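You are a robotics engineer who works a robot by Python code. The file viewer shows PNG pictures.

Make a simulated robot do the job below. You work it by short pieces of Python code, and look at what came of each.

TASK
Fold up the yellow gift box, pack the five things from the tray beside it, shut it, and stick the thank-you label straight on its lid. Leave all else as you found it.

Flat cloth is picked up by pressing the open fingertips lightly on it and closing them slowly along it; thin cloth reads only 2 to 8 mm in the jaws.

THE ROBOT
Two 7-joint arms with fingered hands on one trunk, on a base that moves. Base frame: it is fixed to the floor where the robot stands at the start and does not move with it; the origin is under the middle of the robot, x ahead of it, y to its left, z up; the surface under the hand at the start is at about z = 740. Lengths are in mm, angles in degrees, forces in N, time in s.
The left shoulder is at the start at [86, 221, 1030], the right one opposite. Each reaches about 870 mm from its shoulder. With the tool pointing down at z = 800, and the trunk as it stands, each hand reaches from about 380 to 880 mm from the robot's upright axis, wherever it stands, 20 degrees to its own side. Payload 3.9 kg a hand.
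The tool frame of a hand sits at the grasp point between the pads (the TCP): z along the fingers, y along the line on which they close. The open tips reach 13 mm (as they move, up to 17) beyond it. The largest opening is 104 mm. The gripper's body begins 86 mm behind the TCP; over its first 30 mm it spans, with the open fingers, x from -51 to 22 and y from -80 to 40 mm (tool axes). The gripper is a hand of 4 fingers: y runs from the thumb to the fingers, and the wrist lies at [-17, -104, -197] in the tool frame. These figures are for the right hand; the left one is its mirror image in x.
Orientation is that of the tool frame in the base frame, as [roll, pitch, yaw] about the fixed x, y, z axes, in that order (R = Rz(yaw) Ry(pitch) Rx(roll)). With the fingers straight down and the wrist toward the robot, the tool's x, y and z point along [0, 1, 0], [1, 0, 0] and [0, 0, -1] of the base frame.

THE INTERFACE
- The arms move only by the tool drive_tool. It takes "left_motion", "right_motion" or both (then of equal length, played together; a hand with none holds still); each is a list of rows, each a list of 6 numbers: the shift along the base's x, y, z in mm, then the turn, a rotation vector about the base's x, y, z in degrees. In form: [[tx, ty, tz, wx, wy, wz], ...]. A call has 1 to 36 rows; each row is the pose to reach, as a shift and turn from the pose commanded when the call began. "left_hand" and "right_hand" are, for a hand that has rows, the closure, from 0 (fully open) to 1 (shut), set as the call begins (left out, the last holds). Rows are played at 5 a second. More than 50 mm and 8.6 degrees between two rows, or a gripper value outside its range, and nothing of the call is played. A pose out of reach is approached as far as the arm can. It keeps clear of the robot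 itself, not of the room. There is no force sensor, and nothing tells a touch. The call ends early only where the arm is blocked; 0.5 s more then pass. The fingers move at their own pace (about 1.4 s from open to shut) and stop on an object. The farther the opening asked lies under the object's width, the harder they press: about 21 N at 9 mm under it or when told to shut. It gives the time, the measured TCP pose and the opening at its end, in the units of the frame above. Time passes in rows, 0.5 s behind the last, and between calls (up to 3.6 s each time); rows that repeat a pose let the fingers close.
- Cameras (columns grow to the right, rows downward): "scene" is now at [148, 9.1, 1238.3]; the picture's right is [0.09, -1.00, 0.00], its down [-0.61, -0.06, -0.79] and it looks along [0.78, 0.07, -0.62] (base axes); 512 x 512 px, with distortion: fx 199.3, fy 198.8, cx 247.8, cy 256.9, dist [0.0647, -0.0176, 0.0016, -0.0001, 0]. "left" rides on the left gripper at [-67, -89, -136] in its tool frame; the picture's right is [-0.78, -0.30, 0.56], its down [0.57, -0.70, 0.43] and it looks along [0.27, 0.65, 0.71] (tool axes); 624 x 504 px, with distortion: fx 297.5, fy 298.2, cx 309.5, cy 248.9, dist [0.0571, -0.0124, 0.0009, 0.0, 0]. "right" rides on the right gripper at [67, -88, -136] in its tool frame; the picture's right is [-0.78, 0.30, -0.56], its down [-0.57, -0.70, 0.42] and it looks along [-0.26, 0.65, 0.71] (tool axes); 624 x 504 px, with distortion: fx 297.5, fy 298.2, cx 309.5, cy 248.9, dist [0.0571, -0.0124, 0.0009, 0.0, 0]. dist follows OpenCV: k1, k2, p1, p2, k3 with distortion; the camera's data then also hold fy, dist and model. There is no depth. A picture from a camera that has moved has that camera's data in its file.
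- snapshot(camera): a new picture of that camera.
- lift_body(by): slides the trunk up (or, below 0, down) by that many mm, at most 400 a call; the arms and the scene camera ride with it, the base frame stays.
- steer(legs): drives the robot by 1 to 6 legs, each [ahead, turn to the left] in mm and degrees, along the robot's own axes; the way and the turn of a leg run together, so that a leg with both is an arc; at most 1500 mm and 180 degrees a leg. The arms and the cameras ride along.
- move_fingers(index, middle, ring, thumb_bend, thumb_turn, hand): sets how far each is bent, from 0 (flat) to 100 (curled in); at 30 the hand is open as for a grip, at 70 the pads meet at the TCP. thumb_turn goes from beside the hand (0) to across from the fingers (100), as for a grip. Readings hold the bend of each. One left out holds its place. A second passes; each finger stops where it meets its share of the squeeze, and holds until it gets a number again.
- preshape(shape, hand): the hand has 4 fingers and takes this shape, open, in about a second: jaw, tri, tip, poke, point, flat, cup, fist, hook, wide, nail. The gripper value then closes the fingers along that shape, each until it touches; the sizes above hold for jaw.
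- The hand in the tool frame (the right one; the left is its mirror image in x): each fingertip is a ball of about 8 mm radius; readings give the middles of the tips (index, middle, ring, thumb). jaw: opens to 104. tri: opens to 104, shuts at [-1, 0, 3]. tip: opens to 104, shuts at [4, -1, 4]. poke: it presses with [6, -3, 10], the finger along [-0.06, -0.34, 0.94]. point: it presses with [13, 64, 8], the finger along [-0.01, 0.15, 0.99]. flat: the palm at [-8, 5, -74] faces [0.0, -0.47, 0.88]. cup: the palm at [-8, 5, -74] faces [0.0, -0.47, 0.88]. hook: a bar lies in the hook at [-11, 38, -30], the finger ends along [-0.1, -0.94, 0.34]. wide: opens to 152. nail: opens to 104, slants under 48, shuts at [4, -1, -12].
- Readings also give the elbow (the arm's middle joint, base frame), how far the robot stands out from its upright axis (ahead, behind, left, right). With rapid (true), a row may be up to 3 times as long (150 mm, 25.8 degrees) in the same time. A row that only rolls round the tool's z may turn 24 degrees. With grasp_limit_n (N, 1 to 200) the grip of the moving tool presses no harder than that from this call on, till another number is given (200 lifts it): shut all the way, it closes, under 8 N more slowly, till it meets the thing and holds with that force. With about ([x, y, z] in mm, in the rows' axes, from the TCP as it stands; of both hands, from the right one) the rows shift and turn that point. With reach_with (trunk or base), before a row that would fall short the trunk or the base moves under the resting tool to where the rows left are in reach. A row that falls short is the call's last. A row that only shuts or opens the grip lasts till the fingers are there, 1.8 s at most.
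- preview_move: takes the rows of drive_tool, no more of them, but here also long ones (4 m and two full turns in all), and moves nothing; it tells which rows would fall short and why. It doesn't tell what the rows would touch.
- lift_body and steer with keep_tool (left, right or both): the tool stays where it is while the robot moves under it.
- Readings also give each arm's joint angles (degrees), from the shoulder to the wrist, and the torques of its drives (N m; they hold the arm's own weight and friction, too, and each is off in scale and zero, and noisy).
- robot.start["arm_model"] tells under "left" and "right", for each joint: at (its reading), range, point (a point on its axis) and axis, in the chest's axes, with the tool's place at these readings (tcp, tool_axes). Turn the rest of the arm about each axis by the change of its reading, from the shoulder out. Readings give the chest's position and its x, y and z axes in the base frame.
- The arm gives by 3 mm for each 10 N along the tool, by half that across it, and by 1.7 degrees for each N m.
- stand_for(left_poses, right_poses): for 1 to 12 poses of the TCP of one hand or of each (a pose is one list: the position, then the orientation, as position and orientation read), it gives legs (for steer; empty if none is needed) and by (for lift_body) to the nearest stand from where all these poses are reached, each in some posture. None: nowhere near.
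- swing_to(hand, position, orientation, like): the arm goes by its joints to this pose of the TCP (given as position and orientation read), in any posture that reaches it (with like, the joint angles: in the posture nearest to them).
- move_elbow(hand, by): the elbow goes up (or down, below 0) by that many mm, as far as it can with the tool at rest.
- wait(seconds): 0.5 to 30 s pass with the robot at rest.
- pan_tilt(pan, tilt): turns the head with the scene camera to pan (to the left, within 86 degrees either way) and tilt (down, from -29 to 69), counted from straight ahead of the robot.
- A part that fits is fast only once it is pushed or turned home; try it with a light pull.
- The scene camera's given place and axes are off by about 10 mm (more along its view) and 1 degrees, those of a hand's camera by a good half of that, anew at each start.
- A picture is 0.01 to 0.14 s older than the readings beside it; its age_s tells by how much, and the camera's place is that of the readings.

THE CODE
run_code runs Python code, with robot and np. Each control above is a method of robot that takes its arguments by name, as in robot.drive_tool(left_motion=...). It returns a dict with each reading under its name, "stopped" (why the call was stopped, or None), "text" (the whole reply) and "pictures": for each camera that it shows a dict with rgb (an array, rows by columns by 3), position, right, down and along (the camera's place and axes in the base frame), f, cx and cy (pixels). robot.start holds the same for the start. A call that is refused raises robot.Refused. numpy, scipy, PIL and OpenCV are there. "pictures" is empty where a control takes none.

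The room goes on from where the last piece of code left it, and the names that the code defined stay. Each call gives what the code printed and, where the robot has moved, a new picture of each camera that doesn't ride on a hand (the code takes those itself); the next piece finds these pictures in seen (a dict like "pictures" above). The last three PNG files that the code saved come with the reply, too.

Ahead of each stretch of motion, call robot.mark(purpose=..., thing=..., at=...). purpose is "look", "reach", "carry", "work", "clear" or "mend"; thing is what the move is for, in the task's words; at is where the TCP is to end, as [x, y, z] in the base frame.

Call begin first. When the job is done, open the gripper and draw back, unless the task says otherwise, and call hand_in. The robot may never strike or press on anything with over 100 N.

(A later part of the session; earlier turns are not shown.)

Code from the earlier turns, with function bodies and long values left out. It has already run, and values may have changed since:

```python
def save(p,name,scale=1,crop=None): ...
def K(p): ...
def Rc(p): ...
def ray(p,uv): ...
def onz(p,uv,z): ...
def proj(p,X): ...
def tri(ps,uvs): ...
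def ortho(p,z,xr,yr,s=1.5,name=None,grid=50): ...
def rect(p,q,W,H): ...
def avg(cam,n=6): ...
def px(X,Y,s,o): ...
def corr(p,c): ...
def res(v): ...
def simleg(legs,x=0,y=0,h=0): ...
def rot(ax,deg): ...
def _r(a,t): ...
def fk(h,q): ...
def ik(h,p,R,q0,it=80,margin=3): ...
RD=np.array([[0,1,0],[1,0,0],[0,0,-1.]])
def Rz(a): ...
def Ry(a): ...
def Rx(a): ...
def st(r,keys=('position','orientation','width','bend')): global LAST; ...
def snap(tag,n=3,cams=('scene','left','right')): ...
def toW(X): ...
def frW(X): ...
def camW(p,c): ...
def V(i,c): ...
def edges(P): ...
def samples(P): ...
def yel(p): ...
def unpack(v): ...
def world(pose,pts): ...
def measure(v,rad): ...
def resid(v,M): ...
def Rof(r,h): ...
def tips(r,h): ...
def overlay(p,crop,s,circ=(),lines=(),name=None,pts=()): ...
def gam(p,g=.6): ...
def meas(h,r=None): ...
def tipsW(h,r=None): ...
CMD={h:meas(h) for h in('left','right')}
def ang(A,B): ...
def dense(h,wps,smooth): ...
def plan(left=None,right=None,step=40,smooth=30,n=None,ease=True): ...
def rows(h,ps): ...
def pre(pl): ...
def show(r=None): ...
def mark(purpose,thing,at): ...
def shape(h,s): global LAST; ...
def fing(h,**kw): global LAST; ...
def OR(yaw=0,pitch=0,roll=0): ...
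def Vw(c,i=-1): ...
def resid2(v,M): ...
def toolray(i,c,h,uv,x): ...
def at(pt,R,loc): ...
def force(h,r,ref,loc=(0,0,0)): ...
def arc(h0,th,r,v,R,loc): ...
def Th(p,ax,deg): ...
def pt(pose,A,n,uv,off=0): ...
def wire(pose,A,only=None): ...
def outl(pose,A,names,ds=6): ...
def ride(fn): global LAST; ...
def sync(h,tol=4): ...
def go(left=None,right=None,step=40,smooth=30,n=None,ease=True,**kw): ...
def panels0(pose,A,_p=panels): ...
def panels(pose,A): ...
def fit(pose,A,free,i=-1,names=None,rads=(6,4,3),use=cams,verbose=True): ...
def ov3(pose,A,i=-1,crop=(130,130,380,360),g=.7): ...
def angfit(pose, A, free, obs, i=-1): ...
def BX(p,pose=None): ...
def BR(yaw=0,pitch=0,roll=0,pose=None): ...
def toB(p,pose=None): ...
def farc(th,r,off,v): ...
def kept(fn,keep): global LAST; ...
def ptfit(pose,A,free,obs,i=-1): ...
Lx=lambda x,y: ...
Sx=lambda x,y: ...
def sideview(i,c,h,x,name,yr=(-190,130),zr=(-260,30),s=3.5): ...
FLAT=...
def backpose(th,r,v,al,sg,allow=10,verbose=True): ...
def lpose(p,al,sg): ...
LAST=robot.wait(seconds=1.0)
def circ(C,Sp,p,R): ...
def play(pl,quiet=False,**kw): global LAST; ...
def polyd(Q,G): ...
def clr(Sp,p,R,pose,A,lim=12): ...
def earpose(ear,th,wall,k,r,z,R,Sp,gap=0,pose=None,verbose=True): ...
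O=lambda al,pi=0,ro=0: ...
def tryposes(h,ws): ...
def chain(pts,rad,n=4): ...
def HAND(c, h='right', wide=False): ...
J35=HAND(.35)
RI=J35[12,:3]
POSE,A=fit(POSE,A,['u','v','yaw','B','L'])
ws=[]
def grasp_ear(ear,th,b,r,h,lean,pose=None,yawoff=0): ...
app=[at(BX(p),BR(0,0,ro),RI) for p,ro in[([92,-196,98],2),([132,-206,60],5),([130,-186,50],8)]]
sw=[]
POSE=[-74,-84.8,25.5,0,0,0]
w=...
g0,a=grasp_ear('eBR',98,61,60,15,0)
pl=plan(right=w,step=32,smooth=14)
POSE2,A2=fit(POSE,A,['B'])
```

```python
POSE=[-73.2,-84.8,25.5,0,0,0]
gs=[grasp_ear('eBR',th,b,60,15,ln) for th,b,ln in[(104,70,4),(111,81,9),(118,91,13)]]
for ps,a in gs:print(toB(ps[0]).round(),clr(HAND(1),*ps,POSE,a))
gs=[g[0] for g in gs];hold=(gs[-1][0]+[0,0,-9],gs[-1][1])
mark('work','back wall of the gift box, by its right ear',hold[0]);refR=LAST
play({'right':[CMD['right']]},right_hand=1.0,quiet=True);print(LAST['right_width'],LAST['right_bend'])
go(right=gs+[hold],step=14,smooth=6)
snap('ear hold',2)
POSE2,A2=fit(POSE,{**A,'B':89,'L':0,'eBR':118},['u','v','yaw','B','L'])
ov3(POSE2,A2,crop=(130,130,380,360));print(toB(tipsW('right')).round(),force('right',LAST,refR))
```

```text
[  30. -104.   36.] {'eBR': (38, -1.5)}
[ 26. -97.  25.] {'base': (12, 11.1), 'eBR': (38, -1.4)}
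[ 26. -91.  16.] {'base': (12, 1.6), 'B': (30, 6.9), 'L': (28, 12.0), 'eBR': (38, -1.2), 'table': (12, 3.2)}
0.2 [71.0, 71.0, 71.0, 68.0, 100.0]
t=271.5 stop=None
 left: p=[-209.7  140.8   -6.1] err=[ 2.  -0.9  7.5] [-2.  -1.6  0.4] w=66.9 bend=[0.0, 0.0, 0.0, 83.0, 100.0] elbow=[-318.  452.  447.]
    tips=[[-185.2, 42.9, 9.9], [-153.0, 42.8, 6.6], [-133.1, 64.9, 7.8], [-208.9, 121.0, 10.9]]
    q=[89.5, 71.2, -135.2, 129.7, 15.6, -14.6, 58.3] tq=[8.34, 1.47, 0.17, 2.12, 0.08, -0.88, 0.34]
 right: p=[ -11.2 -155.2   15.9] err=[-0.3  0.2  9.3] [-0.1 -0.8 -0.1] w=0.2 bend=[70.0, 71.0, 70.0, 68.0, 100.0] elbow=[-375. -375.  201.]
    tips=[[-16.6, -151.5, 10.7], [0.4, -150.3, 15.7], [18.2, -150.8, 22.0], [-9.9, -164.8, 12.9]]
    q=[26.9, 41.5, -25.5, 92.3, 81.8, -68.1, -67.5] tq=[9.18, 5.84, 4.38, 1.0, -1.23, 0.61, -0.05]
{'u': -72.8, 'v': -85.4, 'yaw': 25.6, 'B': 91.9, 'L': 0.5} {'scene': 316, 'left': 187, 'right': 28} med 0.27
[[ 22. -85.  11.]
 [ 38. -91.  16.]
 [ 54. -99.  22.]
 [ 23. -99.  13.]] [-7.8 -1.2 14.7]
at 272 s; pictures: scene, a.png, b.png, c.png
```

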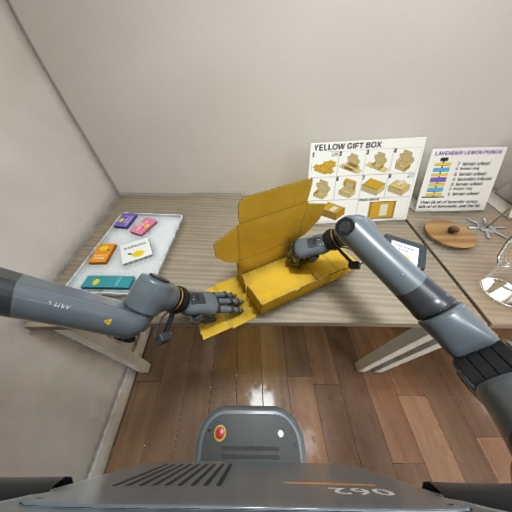

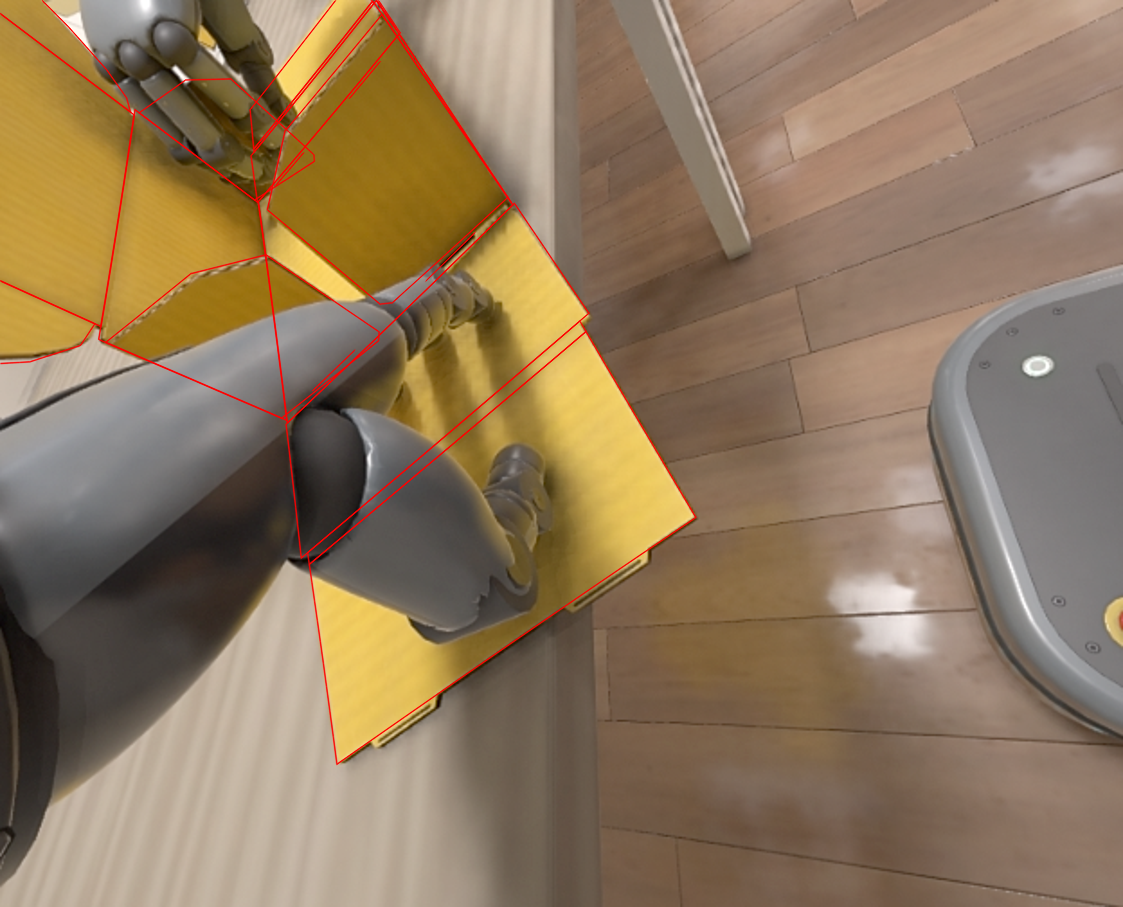

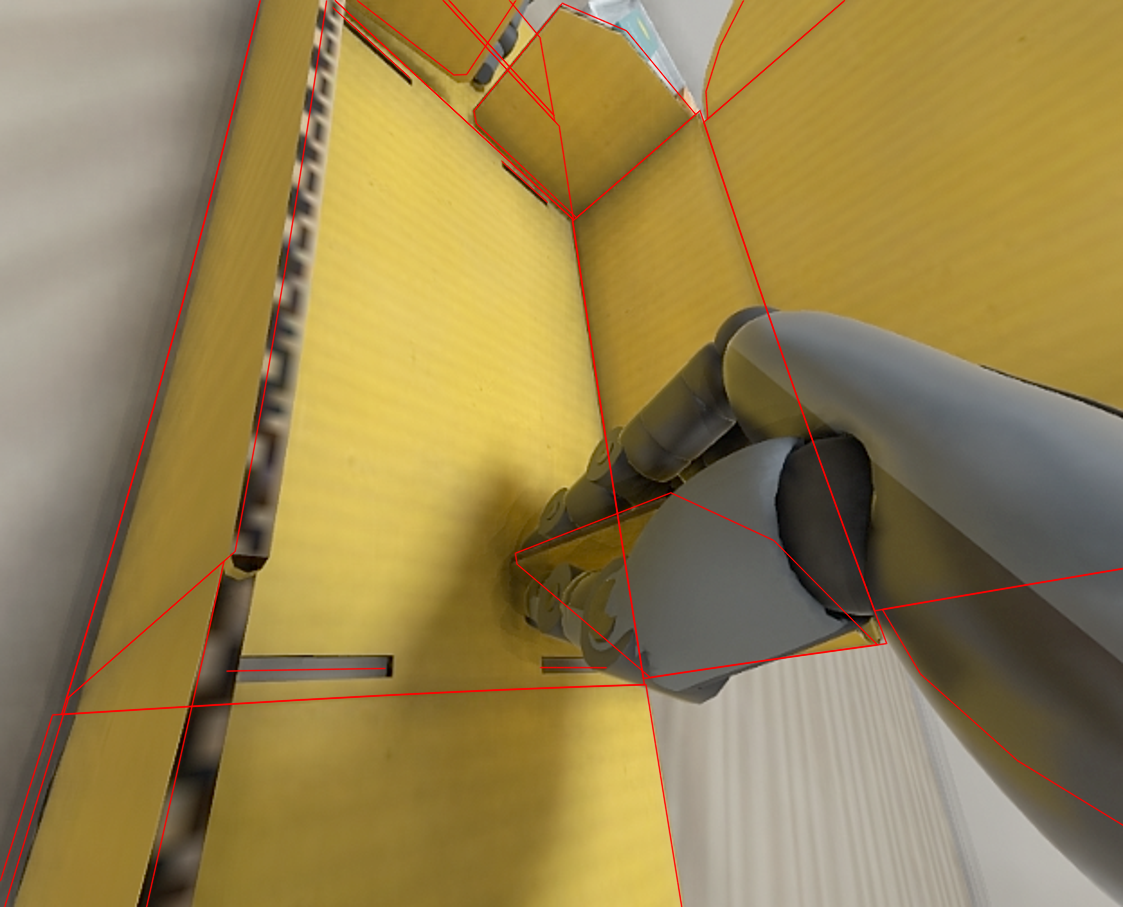

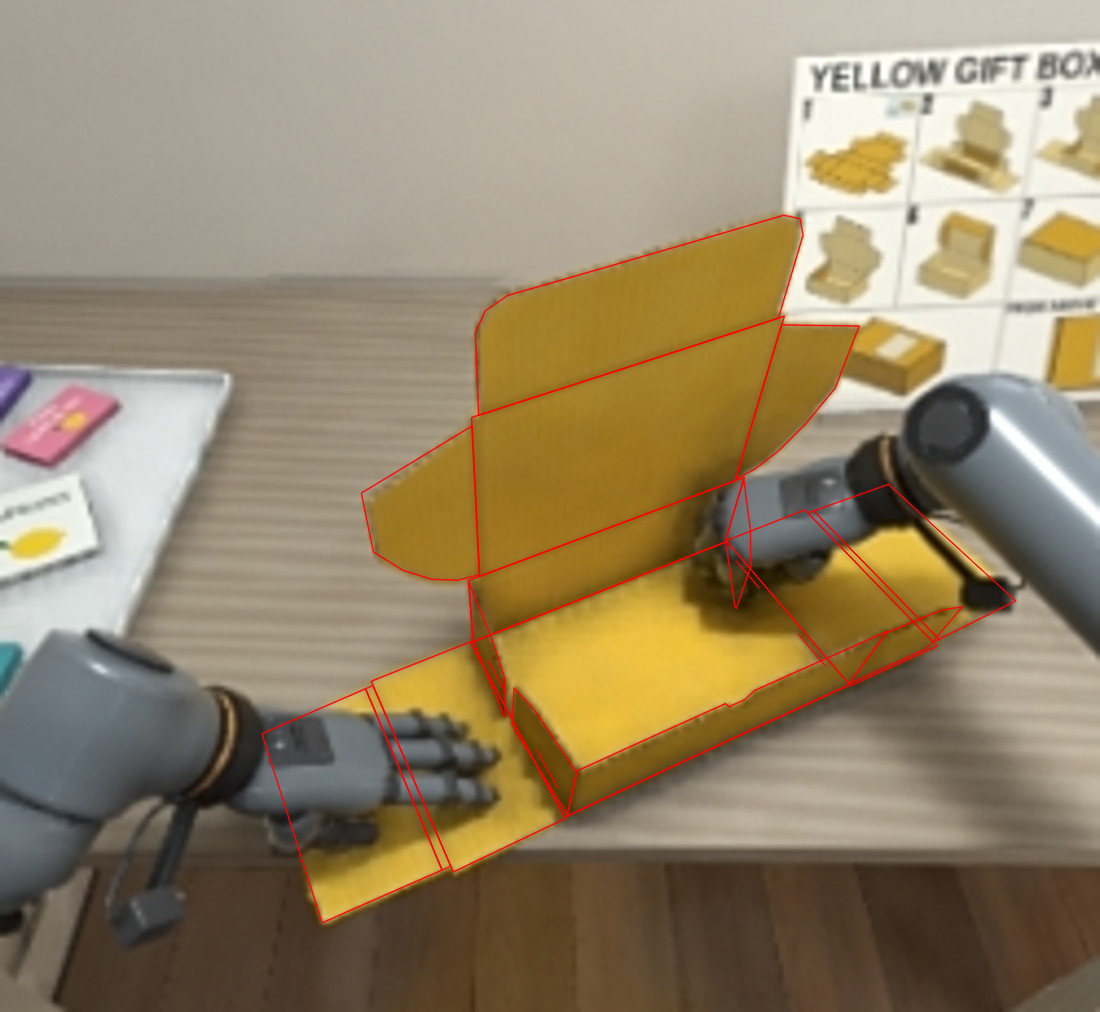

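```python
POSE,A=POSE2,A2;A.update(eBR=118)
LR=FLAT[30,:3]
w=[(CMD['left'][0]+[0,0,28],O(1,-6)),at(BX([35,160,85]),O(-8,6),LR),at(BX([58,118,140]),O(-14,14),LR),at(BX([81,100,152]),O(-16,16),LR)]
pl=plan(left=w,step=32,smooth=18)
for ps in pl['left']:print(toB(ps[0]+ps[1]@LR).round(),clr(FLAT,*ps,POSE,A))
assert pre(pl).startswith('every')
mark('work','lid of the gift box',w[-1][0])
play(pl,quiet=True)
shape('left','wide');show()
snap('lid back',2)
POSE2,A2=fit(POSE,{**A,'L':-10},['u','v','yaw','L'])
ov3(POSE2,A2,crop=(130,130,380,360));print(LAST['left_fingertips'],LAST['left_bend'],LAST['left_width'])
```

```text
[  8. 167.  16.] {'oL': (21, 1.8), 'iL': (43, 8.3), 'table': (21, 3.4)}
[ 15. 165.  41.] {}
[ 25. 162.  62.] {}
[ 34. 160.  82.] {}
[ 43. 145. 105.] {}
[ 53. 127. 128.] {}
[ 68. 110. 145.] {'L': (30, -1.7), 'wL': (30, -1.7)}
[ 81. 100. 152.] {'L': (29, -6.0), 'wL': (28, -9.4)}
t=274.5 stop=None
 left: p=[-127.5   76.8  105.3] err=[ 0.3 -1.3  1.6] [-0.1 -0.1  0.4] w=144.6 bend=[13.0, 14.0, 10.0, 0.0, 96.0] elbow=[-359.  487.  408.]
    tips=[[-88.4, 10.8, 143.2], [-65.7, 24.6, 142.6], [-47.2, 44.6, 147.1], [-183.1, 138.5, 93.2]]
    q=[68.4, 79.5, -101.8, 131.2, -2.7, -20.5, 83.4] tq=[15.11, 4.57, 7.99, 3.36, -0.46, -0.05, 0.33]
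 right: p=[  -8.8 -153.9   16. ] err=[2.1 1.5 9.4] [-0.1 -0.6 -0.1] w=0.2 bend=[70.0, 71.0, 71.0, 68.0, 100.0] elbow=[-378. -374.  200.]
    tips=[[-14.2, -150.2, 10.9], [2.8, -149.0, 15.8], [20.4, -151.1, 22.2], [-9.1, -163.6, 12.7]]
    q=[27.0, 41.3, -25.6, 91.9, 81.8, -67.9, -67.6] tq=[6.77, 6.59, 3.63, 0.67, -1.09, -0.54, 0.13]
{'u': -67.4, 'v': -82.9, 'yaw': 23.8, 'L': -2.0} {'scene': 310, 'left': 190, 'right': 31} med 0.19
[[-15.0, 82.8, -15.4], [11.1, 87.3, -13.5], [38.2, 86.2, -18.5], [-0.1, -83.2, -11.5]] [13.0, 14.0, 10.0, 0.0, 96.0] 144.6
at 275 s; pictures: scene, a.png, b.png, c.png
```

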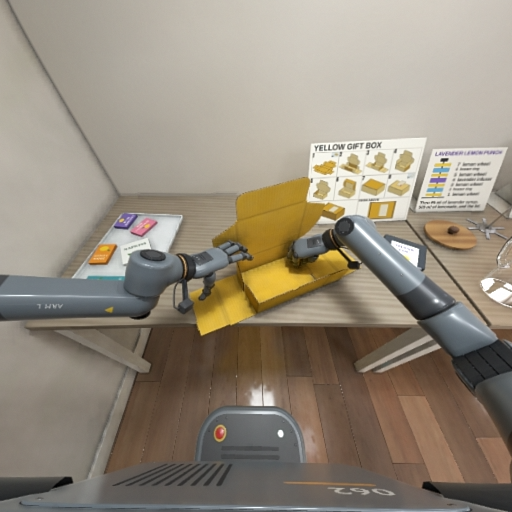

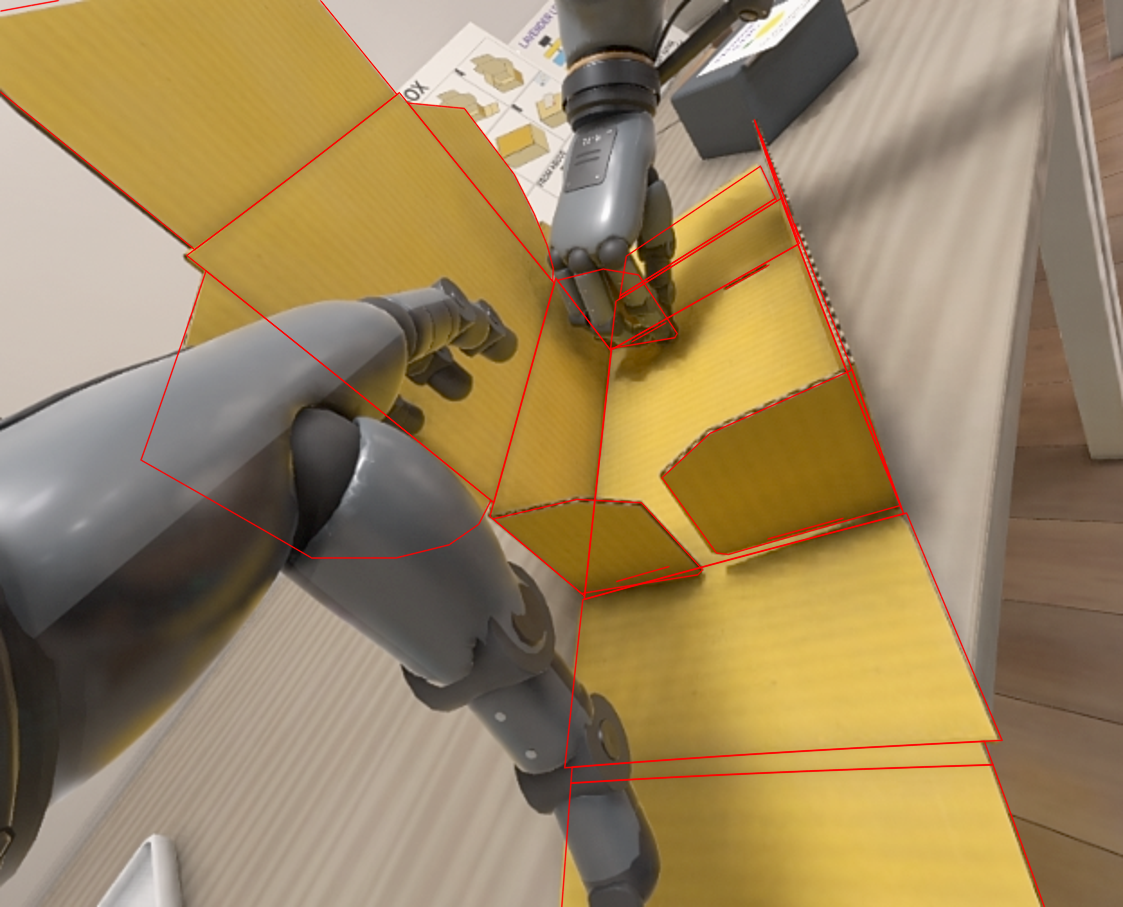

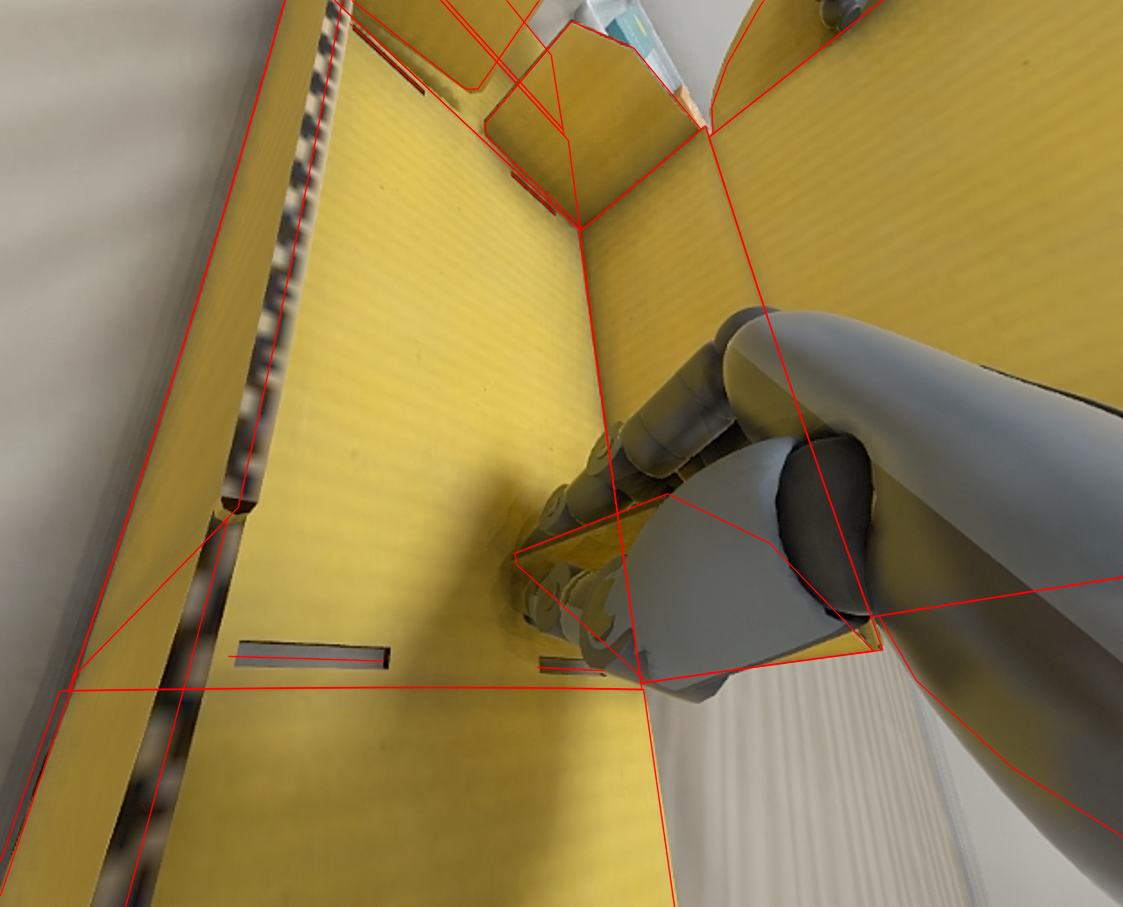

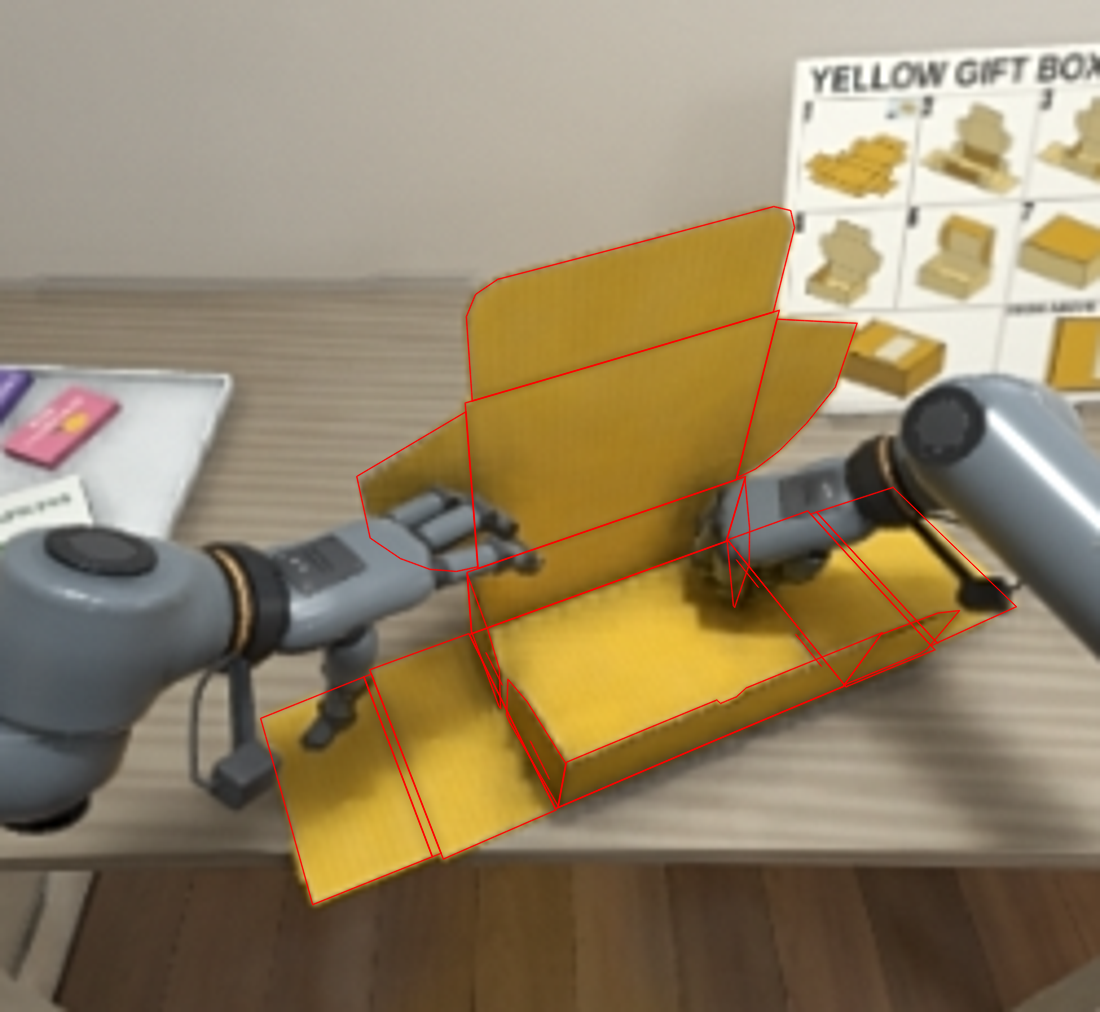

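```python
POSE,A=POSE2,A2
def HW(c,h='left'):
    # closure c of the 'wide' shape
    cj=(c*152-48)/104
    if cj>=0:return HAND(cj,h)
    Wp=[[(11,29,-78),(13,62,-48),(14,76,-31),(15,83,-15)],[(-11,31,-80),(-11,66,-50),(-11,80,-30),(-11,87,-13.5)],[(-33,29,-79),(-36,64,-51),(-37,78,-34),(-38,86,-18.5)],[(8,-27,-97),(3,-62,-62),(1,-76,-32),(0,-83,-11.5)]]
    o=[]
    for k,a in enumerate(Wp):o+=chain(a,[11,10,9,8] if k<3 else [16,14,10,8])
    S1=HAND(0,'right');S0=S1.copy();S0[:52]=np.array(o);f=c*152/48;Sp=S0*(1-f)+S1*f
    if h=='left':Sp[:,0]*=-1
    return Sp
WD=HW(0)
p,R=meas('left')
overlay(gam(V(-1,'left'),.7),(150,120,420,504),3,circ=[(p+R@s_[:3],s_[3]) for s_ in WD[[0,4,8,12,25,38,39,43,47,51]]],name='a.png')
overlay(V(-1,'scene'),(170,225,270,315),11,circ=[(p+R@s_[:3],s_[3]) for s_ in WD[[0,4,8,12,25,38,39,43,47,51]]],name='b.png');
```

```text
at 275 s; pictures: a.png, b.png
```

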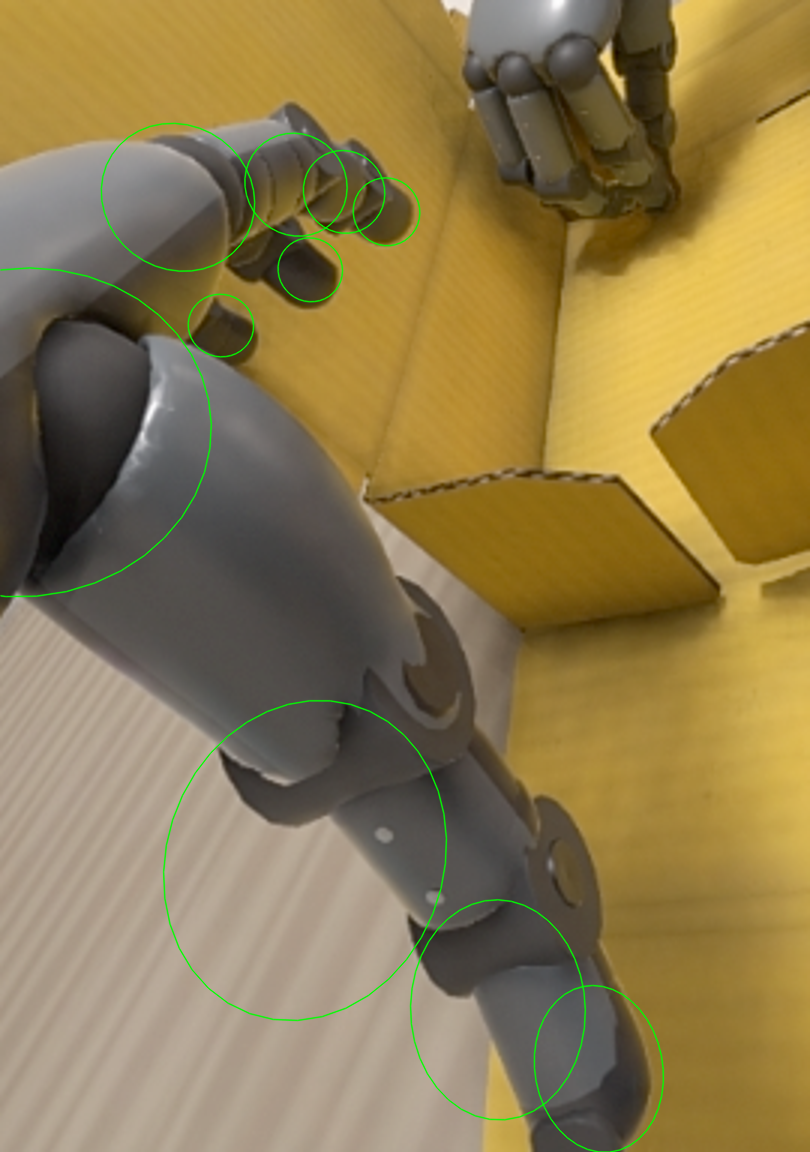

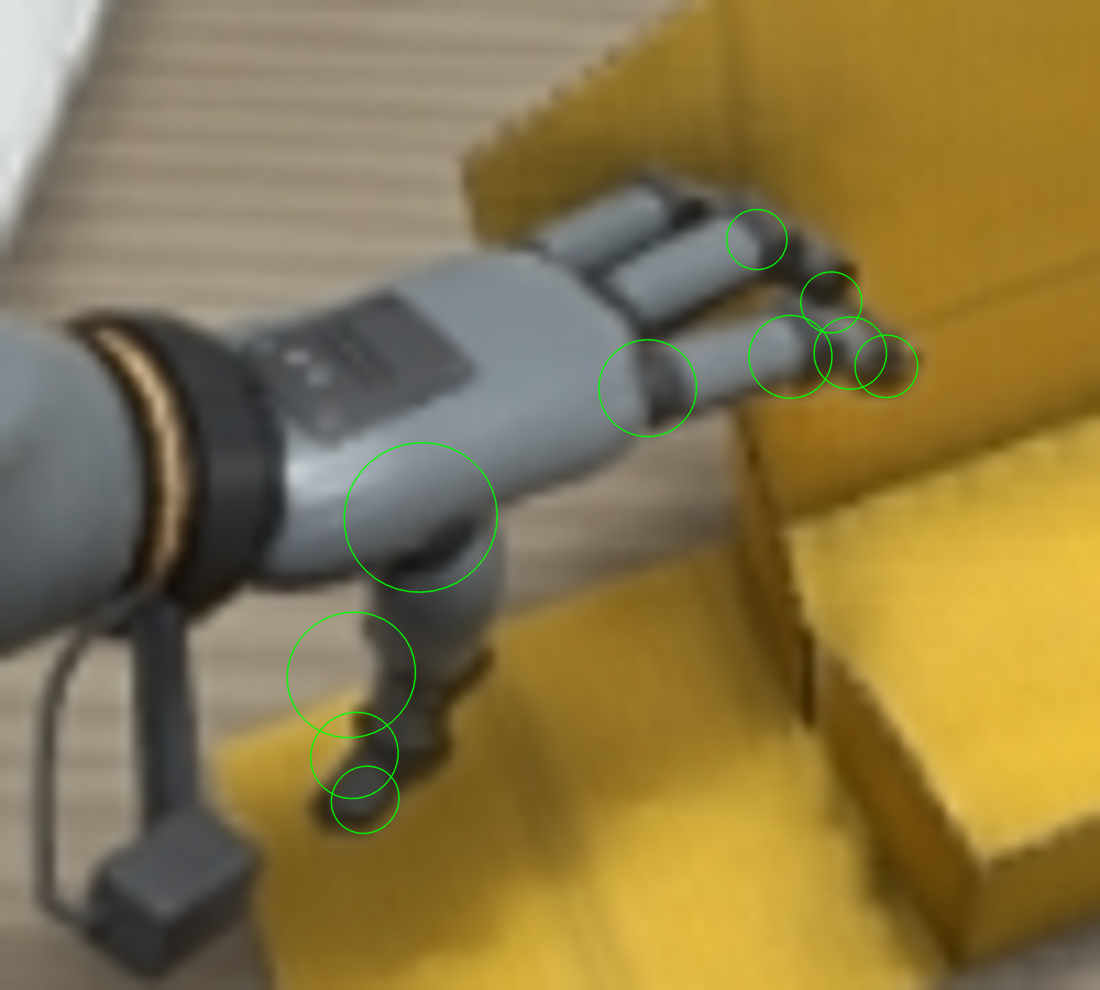

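```python
def HAND(c,h='right'):
    o=[]
    F0=[[(11,29,-78),(12,59,-44),(12,64,-19),(12,59,3)],[(-11,31,-80),(-11,61,-45),(-11,66,-19),(-11,60,4)],[(-33,29,-79),(-35,59,-46),(-35,64,-21),(-35,60,0)],[(8,-27,-97),(3,-40,-53),(1,-50,-22),(0,-60,1)]]
    F1=[[(11,29,-78),(9,36,-33),(8,24,-11),(7,8,4)],[(-11,31,-80),(-11,38,-34),(-11,25,-11),(-11,8,4)],[(-33,29,-79),(-32,35,-35),(-31,23,-13),(-30,8,0)],[(8,-27,-97),(3,-29,-50),(1,-22,-18),(0,-9,3)]]
    for k,(a,b) in enumerate(zip(F0,F1)):
        Pp=(np.array(a)*(1-c)+np.array(b)*c).astype(float);Pp[3,2]+=12*c*(1-c);Pp[2,2]+=8*c*(1-c)
        o+=chain(Pp,[11,10,9,8] if k<3 else [16,14,10,8])
    rest=FLAT[44:].copy();rest[:,0]*=-1
    Sp=np.r_[np.array(o),rest]
    if h=='left':Sp[:,0]*=-1
    return Sp
def HW(c,h='left'):
    cj=(c*152-48)/104
    if cj>=0:return HAND(cj,h)
    Wp=[[(11,29,-78),(13,65,-48),(14,78,-30),(15,83,-15)],[(-11,31,-80),(-11,69,-50),(-11,82,-30),(-11,87,-13.5)],[(-33,29,-79),(-36,66,-52),(-37,79,-34),(-38,86,-18.5)],[(8,-27,-97),(3,-46,-57),(1,-64,-30),(0,-85,-11.5)]]
    o=[]
    for k,a in enumerate(Wp):o+=chain(a,[11,10,9,8] if k<3 else [16,14,10,8])
    S1=HAND(0,'right');S0=S1.copy();S0[:52]=np.array(o);f=c*152/48;Sp=S0*(1-f)+S1*f
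    if h=='left':Sp[:,0]*=-1
    return Sp
WD=HW(0)
def SO(sd,al,pi,ro=0,pose=None):
    sv=1 if sd=='L' else -1
    return Rz((pose or POSE)[2]-sv*(90+al))@Rx(sv*ro)@Ry(-pi)@RD
def sidepose(sd,ph,s_,i_,u,r,al,pi,ro,Sp,k=38,gap=0,verbose=True):
    sv=1 if sd=='L' else -1;a={**A,'o'+sd:ph,'s'+sd:s_,'i'+sd:i_};R=SO(sd,al,pi,ro);n='i'+sd
    c=pt(POSE,a,n,(u,sv*(208+r)),-9.7);N=-panels(POSE,a)[0][n][:3,2];p=c-R@Sp[k,:3]
    for _ in range(3):p=p-N*clr(Sp[:39],p,R,POSE,a,lim=50)[n][1]
    p=p+N*gap
    if verbose:print((ph,s_,i_),toB(p+R@Sp[k,:3]).round(),'tcp',toB(p).round(),clr(Sp,p,R,POSE,a))
    return p,R
under=sidepose('L',0,0,0,-57,56,-21,60,8,WD,gap=7)
lift=[sidepose('L',*a,WD) for a in[(15,2,2,-56,56,-18,55,8),(32,5,5,-52,56,-8,45,8),(48,7,7,-38,57,5,36,6),(64,10,10,-8,58,6,28,3),(78,13,13,22,58,3,23,0),(90,17,17,36,58,0,20,0)]]
LRW=WD[38,:3]
app=[at(BX([10,190,110]),SO('L',-20,24),LRW),at(BX([-85,275,50]),SO('L',-21,45,4),LRW),at(BX([-108,290,-8]),SO('L',-21,58,8),LRW),at(BX([-90,282,-20]),SO('L',-21,60,8),LRW),under]
pl=plan(left=app,step=40,smooth=14)
for ps in pl['left']:print(toB(ps[0]+ps[1]@LRW).round(),clr(WD,*ps,POSE,A))
print(pre(pl)[:300]);print(pre(plan(left=app+lift,step=40,smooth=14))[:300])
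```

```text
(0, 0, 0) [-57. 264. -18.] tcp [ -91.  280. -106.] {'iL': (34, 7.0), 'table': (38, 2.6)}
(15, 2, 2) [-56. 261.  34.] tcp [-92. 285. -52.] {'iL': (38, 0.0)}
(32, 5, 5) [-52. 242.  79.] tcp [-86. 286.   0.] {'iL': (38, 0.0)}
(48, 7, 7) [-38. 214. 113.] tcp [-64. 275.  44.] {'iL': (38, 0.0)}
(64, 10, 10) [ -8. 173. 138.] tcp [-36. 244.  79.] {'iL': (38, -0.0)}
(78, 13, 13) [ 22. 135. 147.] tcp [-12. 208.  96.] {'iL': (25, -0.0)}
(90, 17, 17) [ 36.  98. 145.] tcp [ -2. 172.  99.] {'iL': (25, -0.0)}
[ 59. 123. 139.] {'wL': (38, 9.6)}
[ 41. 147. 129.] {}
[ 21. 174. 117.] {}
[ -0. 199. 104.] {}
[-24. 220.  89.] {}
[-49. 242.  73.] {}
[-74. 265.  57.] {}
[-91. 279.  35.] {}
[-102.  286.    8.] {}
[-98. 285. -15.] {}
[-72. 272. -19.] {'iL': (34, 9.1)}
[-57. 264. -18.] {'iL': (34, 7.0), 'table': (38, 2.6)}
every row is in reach
left fingertips at the last pose, as now bent (base frame): [[222.0, 315.0, 713.0], [240.0, 334.0, 716.0], [253.0, 357.0, 719.0], [178.0, 392.0, 571.0]]
every row is in reach
left fingertips at the last pose, as now bent (base frame): [[373.0, 237.0, 883.0], [396.0, 249.0, 881.0], [416.0, 266.0, 884.0], [303.0, 378.0, 825.0]]
at 275 s; pictures: scene
```

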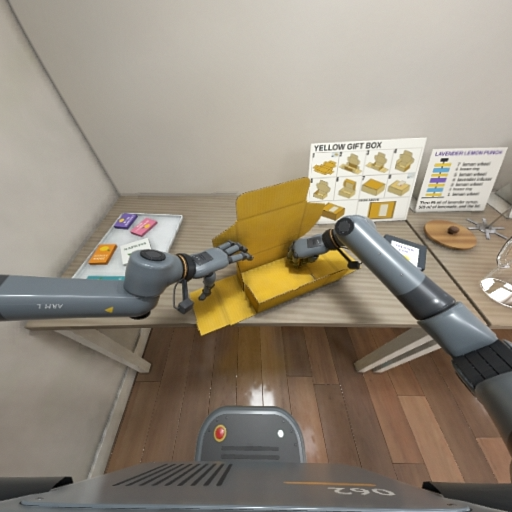

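```python
under=sidepose('L',0,0,0,-60,58,-21,60,8,WD,gap=7);app[-1]=under
mark('reach','left side wall of the gift box',under[0])
go(left=app,right=[(CMD['right'][0]+[0,0,-5],CMD['right'][1])],step=40,smooth=14)
snap('under left flap',2)
POSE2,A2=fit(POSE,A,['u','v','yaw'])
ov3(POSE2,A2,crop=(130,170,380,400));print(toB(tipsW('left')).round())
```

```text
(0, 0, 0) [-60. 266. -18.] tcp [ -94.  282. -106.] {'iL': (34, 7.0), 'table': (38, 6.1)}
t=277.8 stop=None
 left: p=[-268.7  137.  -105.4] err=[-1.6 -0.2  0.4] [-0.5 -0.1  0.2] w=151.0 bend=[13.0, 16.0, 12.0, 0.0, 96.0] elbow=[-481.  462.  203.]
    tips=[[-267.3, 99.5, -28.5], [-247.2, 115.2, -24.3], [-232.0, 136.1, -20.0], [-300.1, 180.6, -169.7]]
    q=[8.5, 56.0, -77.3, 80.7, -135.4, -65.7, 168.4] tq=[6.73, 5.23, 2.58, 4.97, 0.29, -1.7, 0.4]
 right: p=[  -8.7 -154.4   15.8] err=[ 2.1  1.1 14.2] [-0.  -0.6 -0.1] w=0.2 bend=[70.0, 71.0, 71.0, 68.0, 100.0] elbow=[-374. -377.  199.]
    tips=[[-14.2, -150.6, 10.7], [2.9, -149.4, 15.6], [20.5, -149.9, 22.5], [-8.3, -163.0, 13.1]]
    q=[27.2, 41.2, -25.5, 91.6, 82.0, -68.0, -67.7] tq=[5.4, 5.42, 1.07, -1.29, -1.5, -0.29, -0.17]
{'u': -66.5, 'v': -82.8, 'yaw': 23.8} {'scene': 337, 'left': 113, 'right': 110} med 0.3
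[[-109.  247.  -29.]
 [ -85.  254.  -24.]
 [ -62.  267.  -20.]
 [-107.  335. -170.]]
at 278 s; pictures: scene, a.png, b.png, c.png
```

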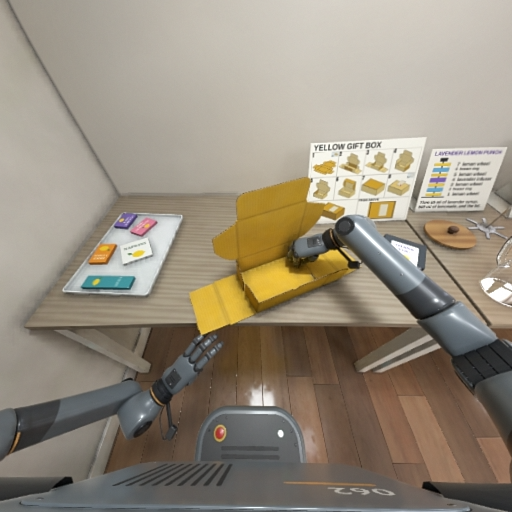

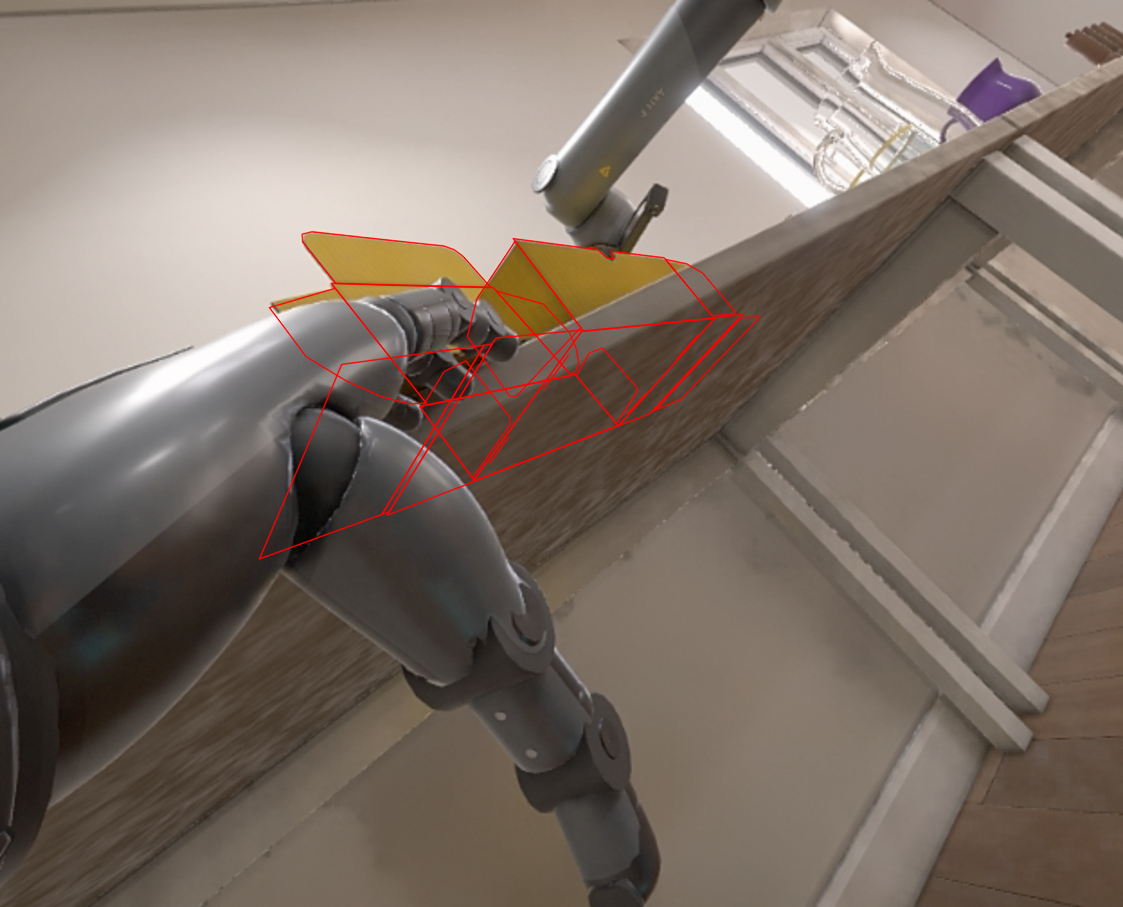

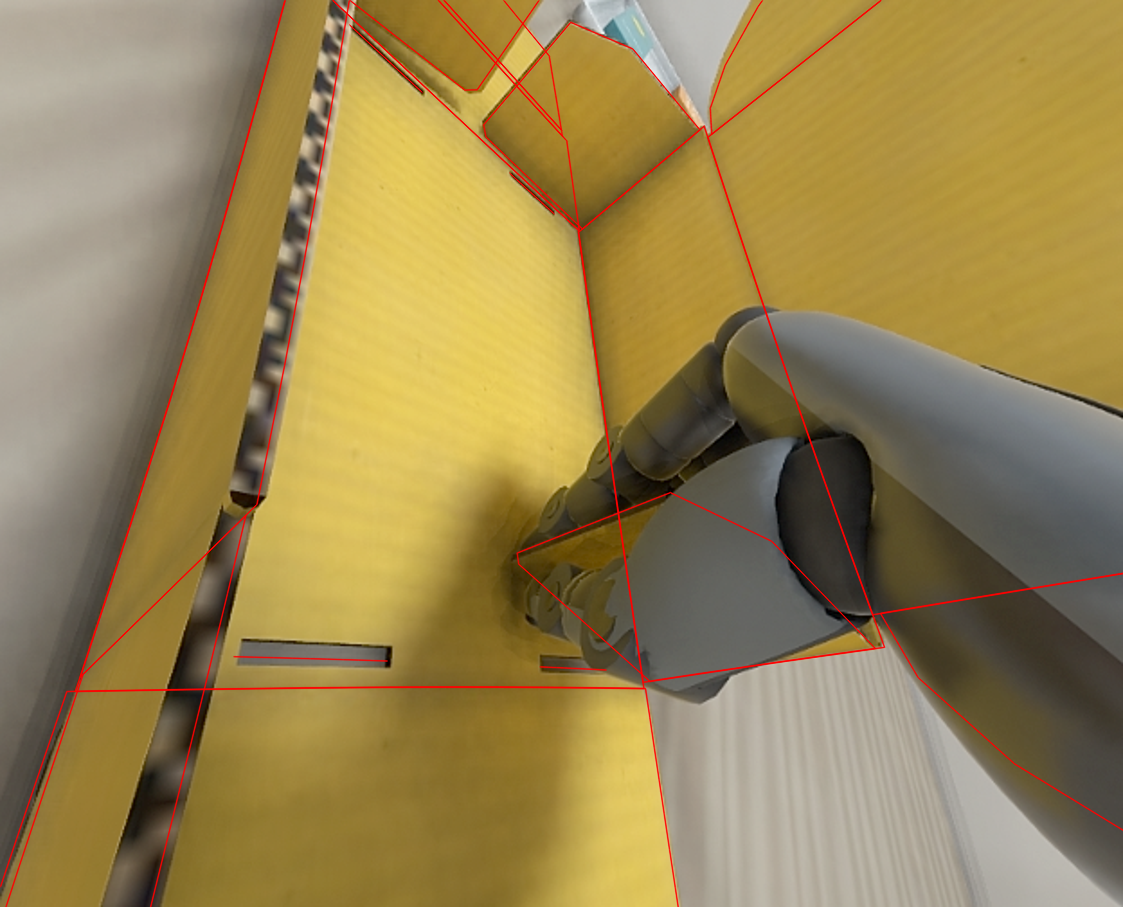

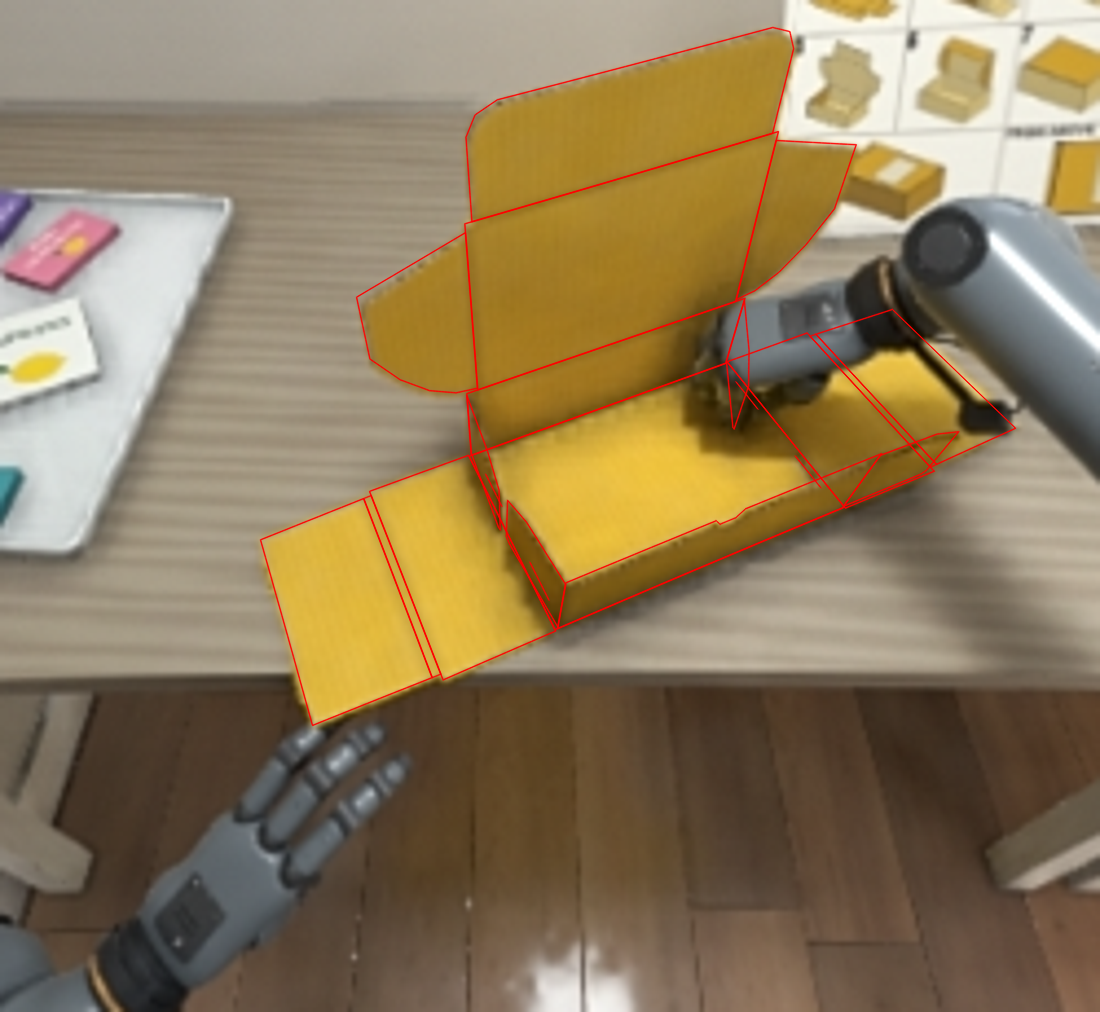

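```python
POSE=[-67,-82.8,23.8,0,0,0]
lift=[sidepose('L',*a,WD,verbose=False) for a in[(4,0,0,-58,57,-21,59,8),(15,2,2,-55,56,-18,55,8),(32,5,5,-50,56,-8,45,8),(48,7,7,-42,57,5,36,6),(64,10,10,-8,58,6,28,3),(78,13,13,22,58,3,23,0),(90,17,17,36,58,0,20,0)]]
end=[(BX([0,150,75]),SO('L',0,10)),(BX([0,130,44]),SO('L',0,3)),(BX([0,117,24]),SO('L',0,0))]
print(pre(plan(left=lift+end,step=30,smooth=8))[:400])
mark('work','left side wall of the gift box',lift[3][0])
go(left=lift[:4],step=26,smooth=8)
snap('left 48',2)
POSE2,A2=fit(POSE,{**A,'oL':48,'sL':7,'iL':7},['u','v','yaw','oL','iL'])
ov3(POSE2,A2,crop=(130,170,380,400));print(toB(tipsW('left')).round())
```

```text
left hand would fall short: row 9, 10, 11, 12, 13, 14, 15, 16, 17, 18, 19 (row 9: joint 3, 7 at its end (1 is at the shoulder); short by 21.0 mm and 4.0 degrees; another posture of the arm reaches the last pose; with reach_with the robot looks for a place from which the rows are in reach)
left fingertips at the last pose, as now bent (base frame): [[409.0, 182.0, 781.0], [432.0, 195.0, 779.0], [45
left hand would fall short: row 9, 10 (row 9: joint 3, 7 at its end (1 is at the shoulder); short by 3.0 mm and 1.0 degrees; another posture of the arm reaches the last pose; with reach_with the robot looks for a place from which the rows are in reach)
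left fingertips at the last pose, as now bent (base frame): [[245.0, 299.0, 845.0], [269.0, 309.0, 847.0], [291.0, 322.0, 853.0], [208.0, 429.0, 748.0]]
Traceback (most recent call last):
  File "code88", line 6, in <module>
    go(left=lift[:4],step=26,smooth=8)
    ~~^^^^^^^^^^^^^^^^^^^^^^^^^^^^^^^^
  File "code32", line 8, in go
    if not t.startswith('every row is in reach'): print(t);raise RuntimeError('reach')
                                                           ^^^^^^^^^^^^^^^^^^^^^^^^^^^
RuntimeError: reach
at 278 s; pictures: scene
```

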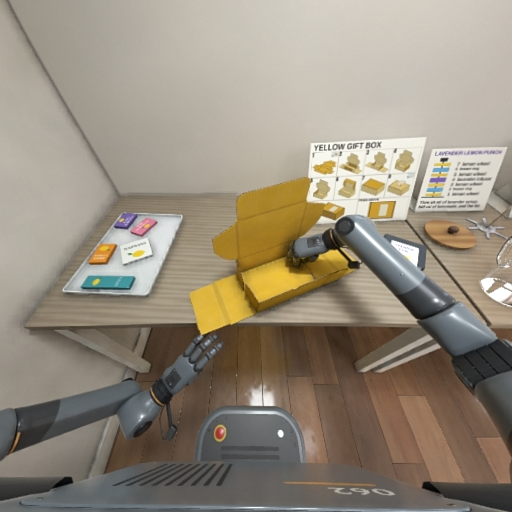

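```python
base_=[(4,0,0,-58,57),(15,2,2,-55,56),(32,5,5,-52,56),(48,7,7,-50,57),(62,10,10,-42,58),(76,13,13,-5,58),(90,17,17,34,58)]
opts={'a':[(-21,59,8),(-21,54,8),(-21,42,8),(-15,30,8),(4,24,6),(6,21,3),(0,20,0)],
'b':[(-21,59,8),(-24,54,8),(-28,42,8),(-22,28,8),(0,20,6),(6,18,3),(0,18,0)],
'c':[(-21,59,4),(-21,52,0),(-18,38,0),(-8,26,0),(4,20,0),(6,18,0),(0,18,0)],
'd':[(-21,59,10),(-21,52,14),(-18,38,16),(-8,26,14),(4,20,10),(6,18,4),(0,18,0)]}
res={}
for k_,o in opts.items():
    lf=[sidepose('L',*b,*a,WD,verbose=False) for b,a in zip(base_,o)];res[k_]=lf
    print(k_,pre(plan(left=lf+end,step=30,smooth=8)).split('\n')[0][:230])
```

```text
a left hand would fall short: row 12, 13, 14, 15, 16, 17, 18, 19, 20 (row 12: joint 3, 7 at its end (1 is at the shoulder); short by 11.0 mm and 3.0 degrees; another posture of the arm reaches the last pose; with reach_with the robo
b every row is in reach
c left hand would fall short: row 11, 12, 13, 14, 15, 16, 17, 18, 19 (row 11: joint 3, 7 at its end (1 is at the shoulder); short by 15.0 mm and 5.0 degrees; another posture of the arm reaches the last pose; with reach_with the robo
d left hand would fall short: row 12, 13, 14, 15, 16, 17, 18, 19 (row 12: joint 3, 7 at its end (1 is at the shoulder); short by 13.0 mm and 2.0 degrees; another posture of the arm reaches the last pose; with reach_with the robot lo
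at 278 s; pictures: scene
```

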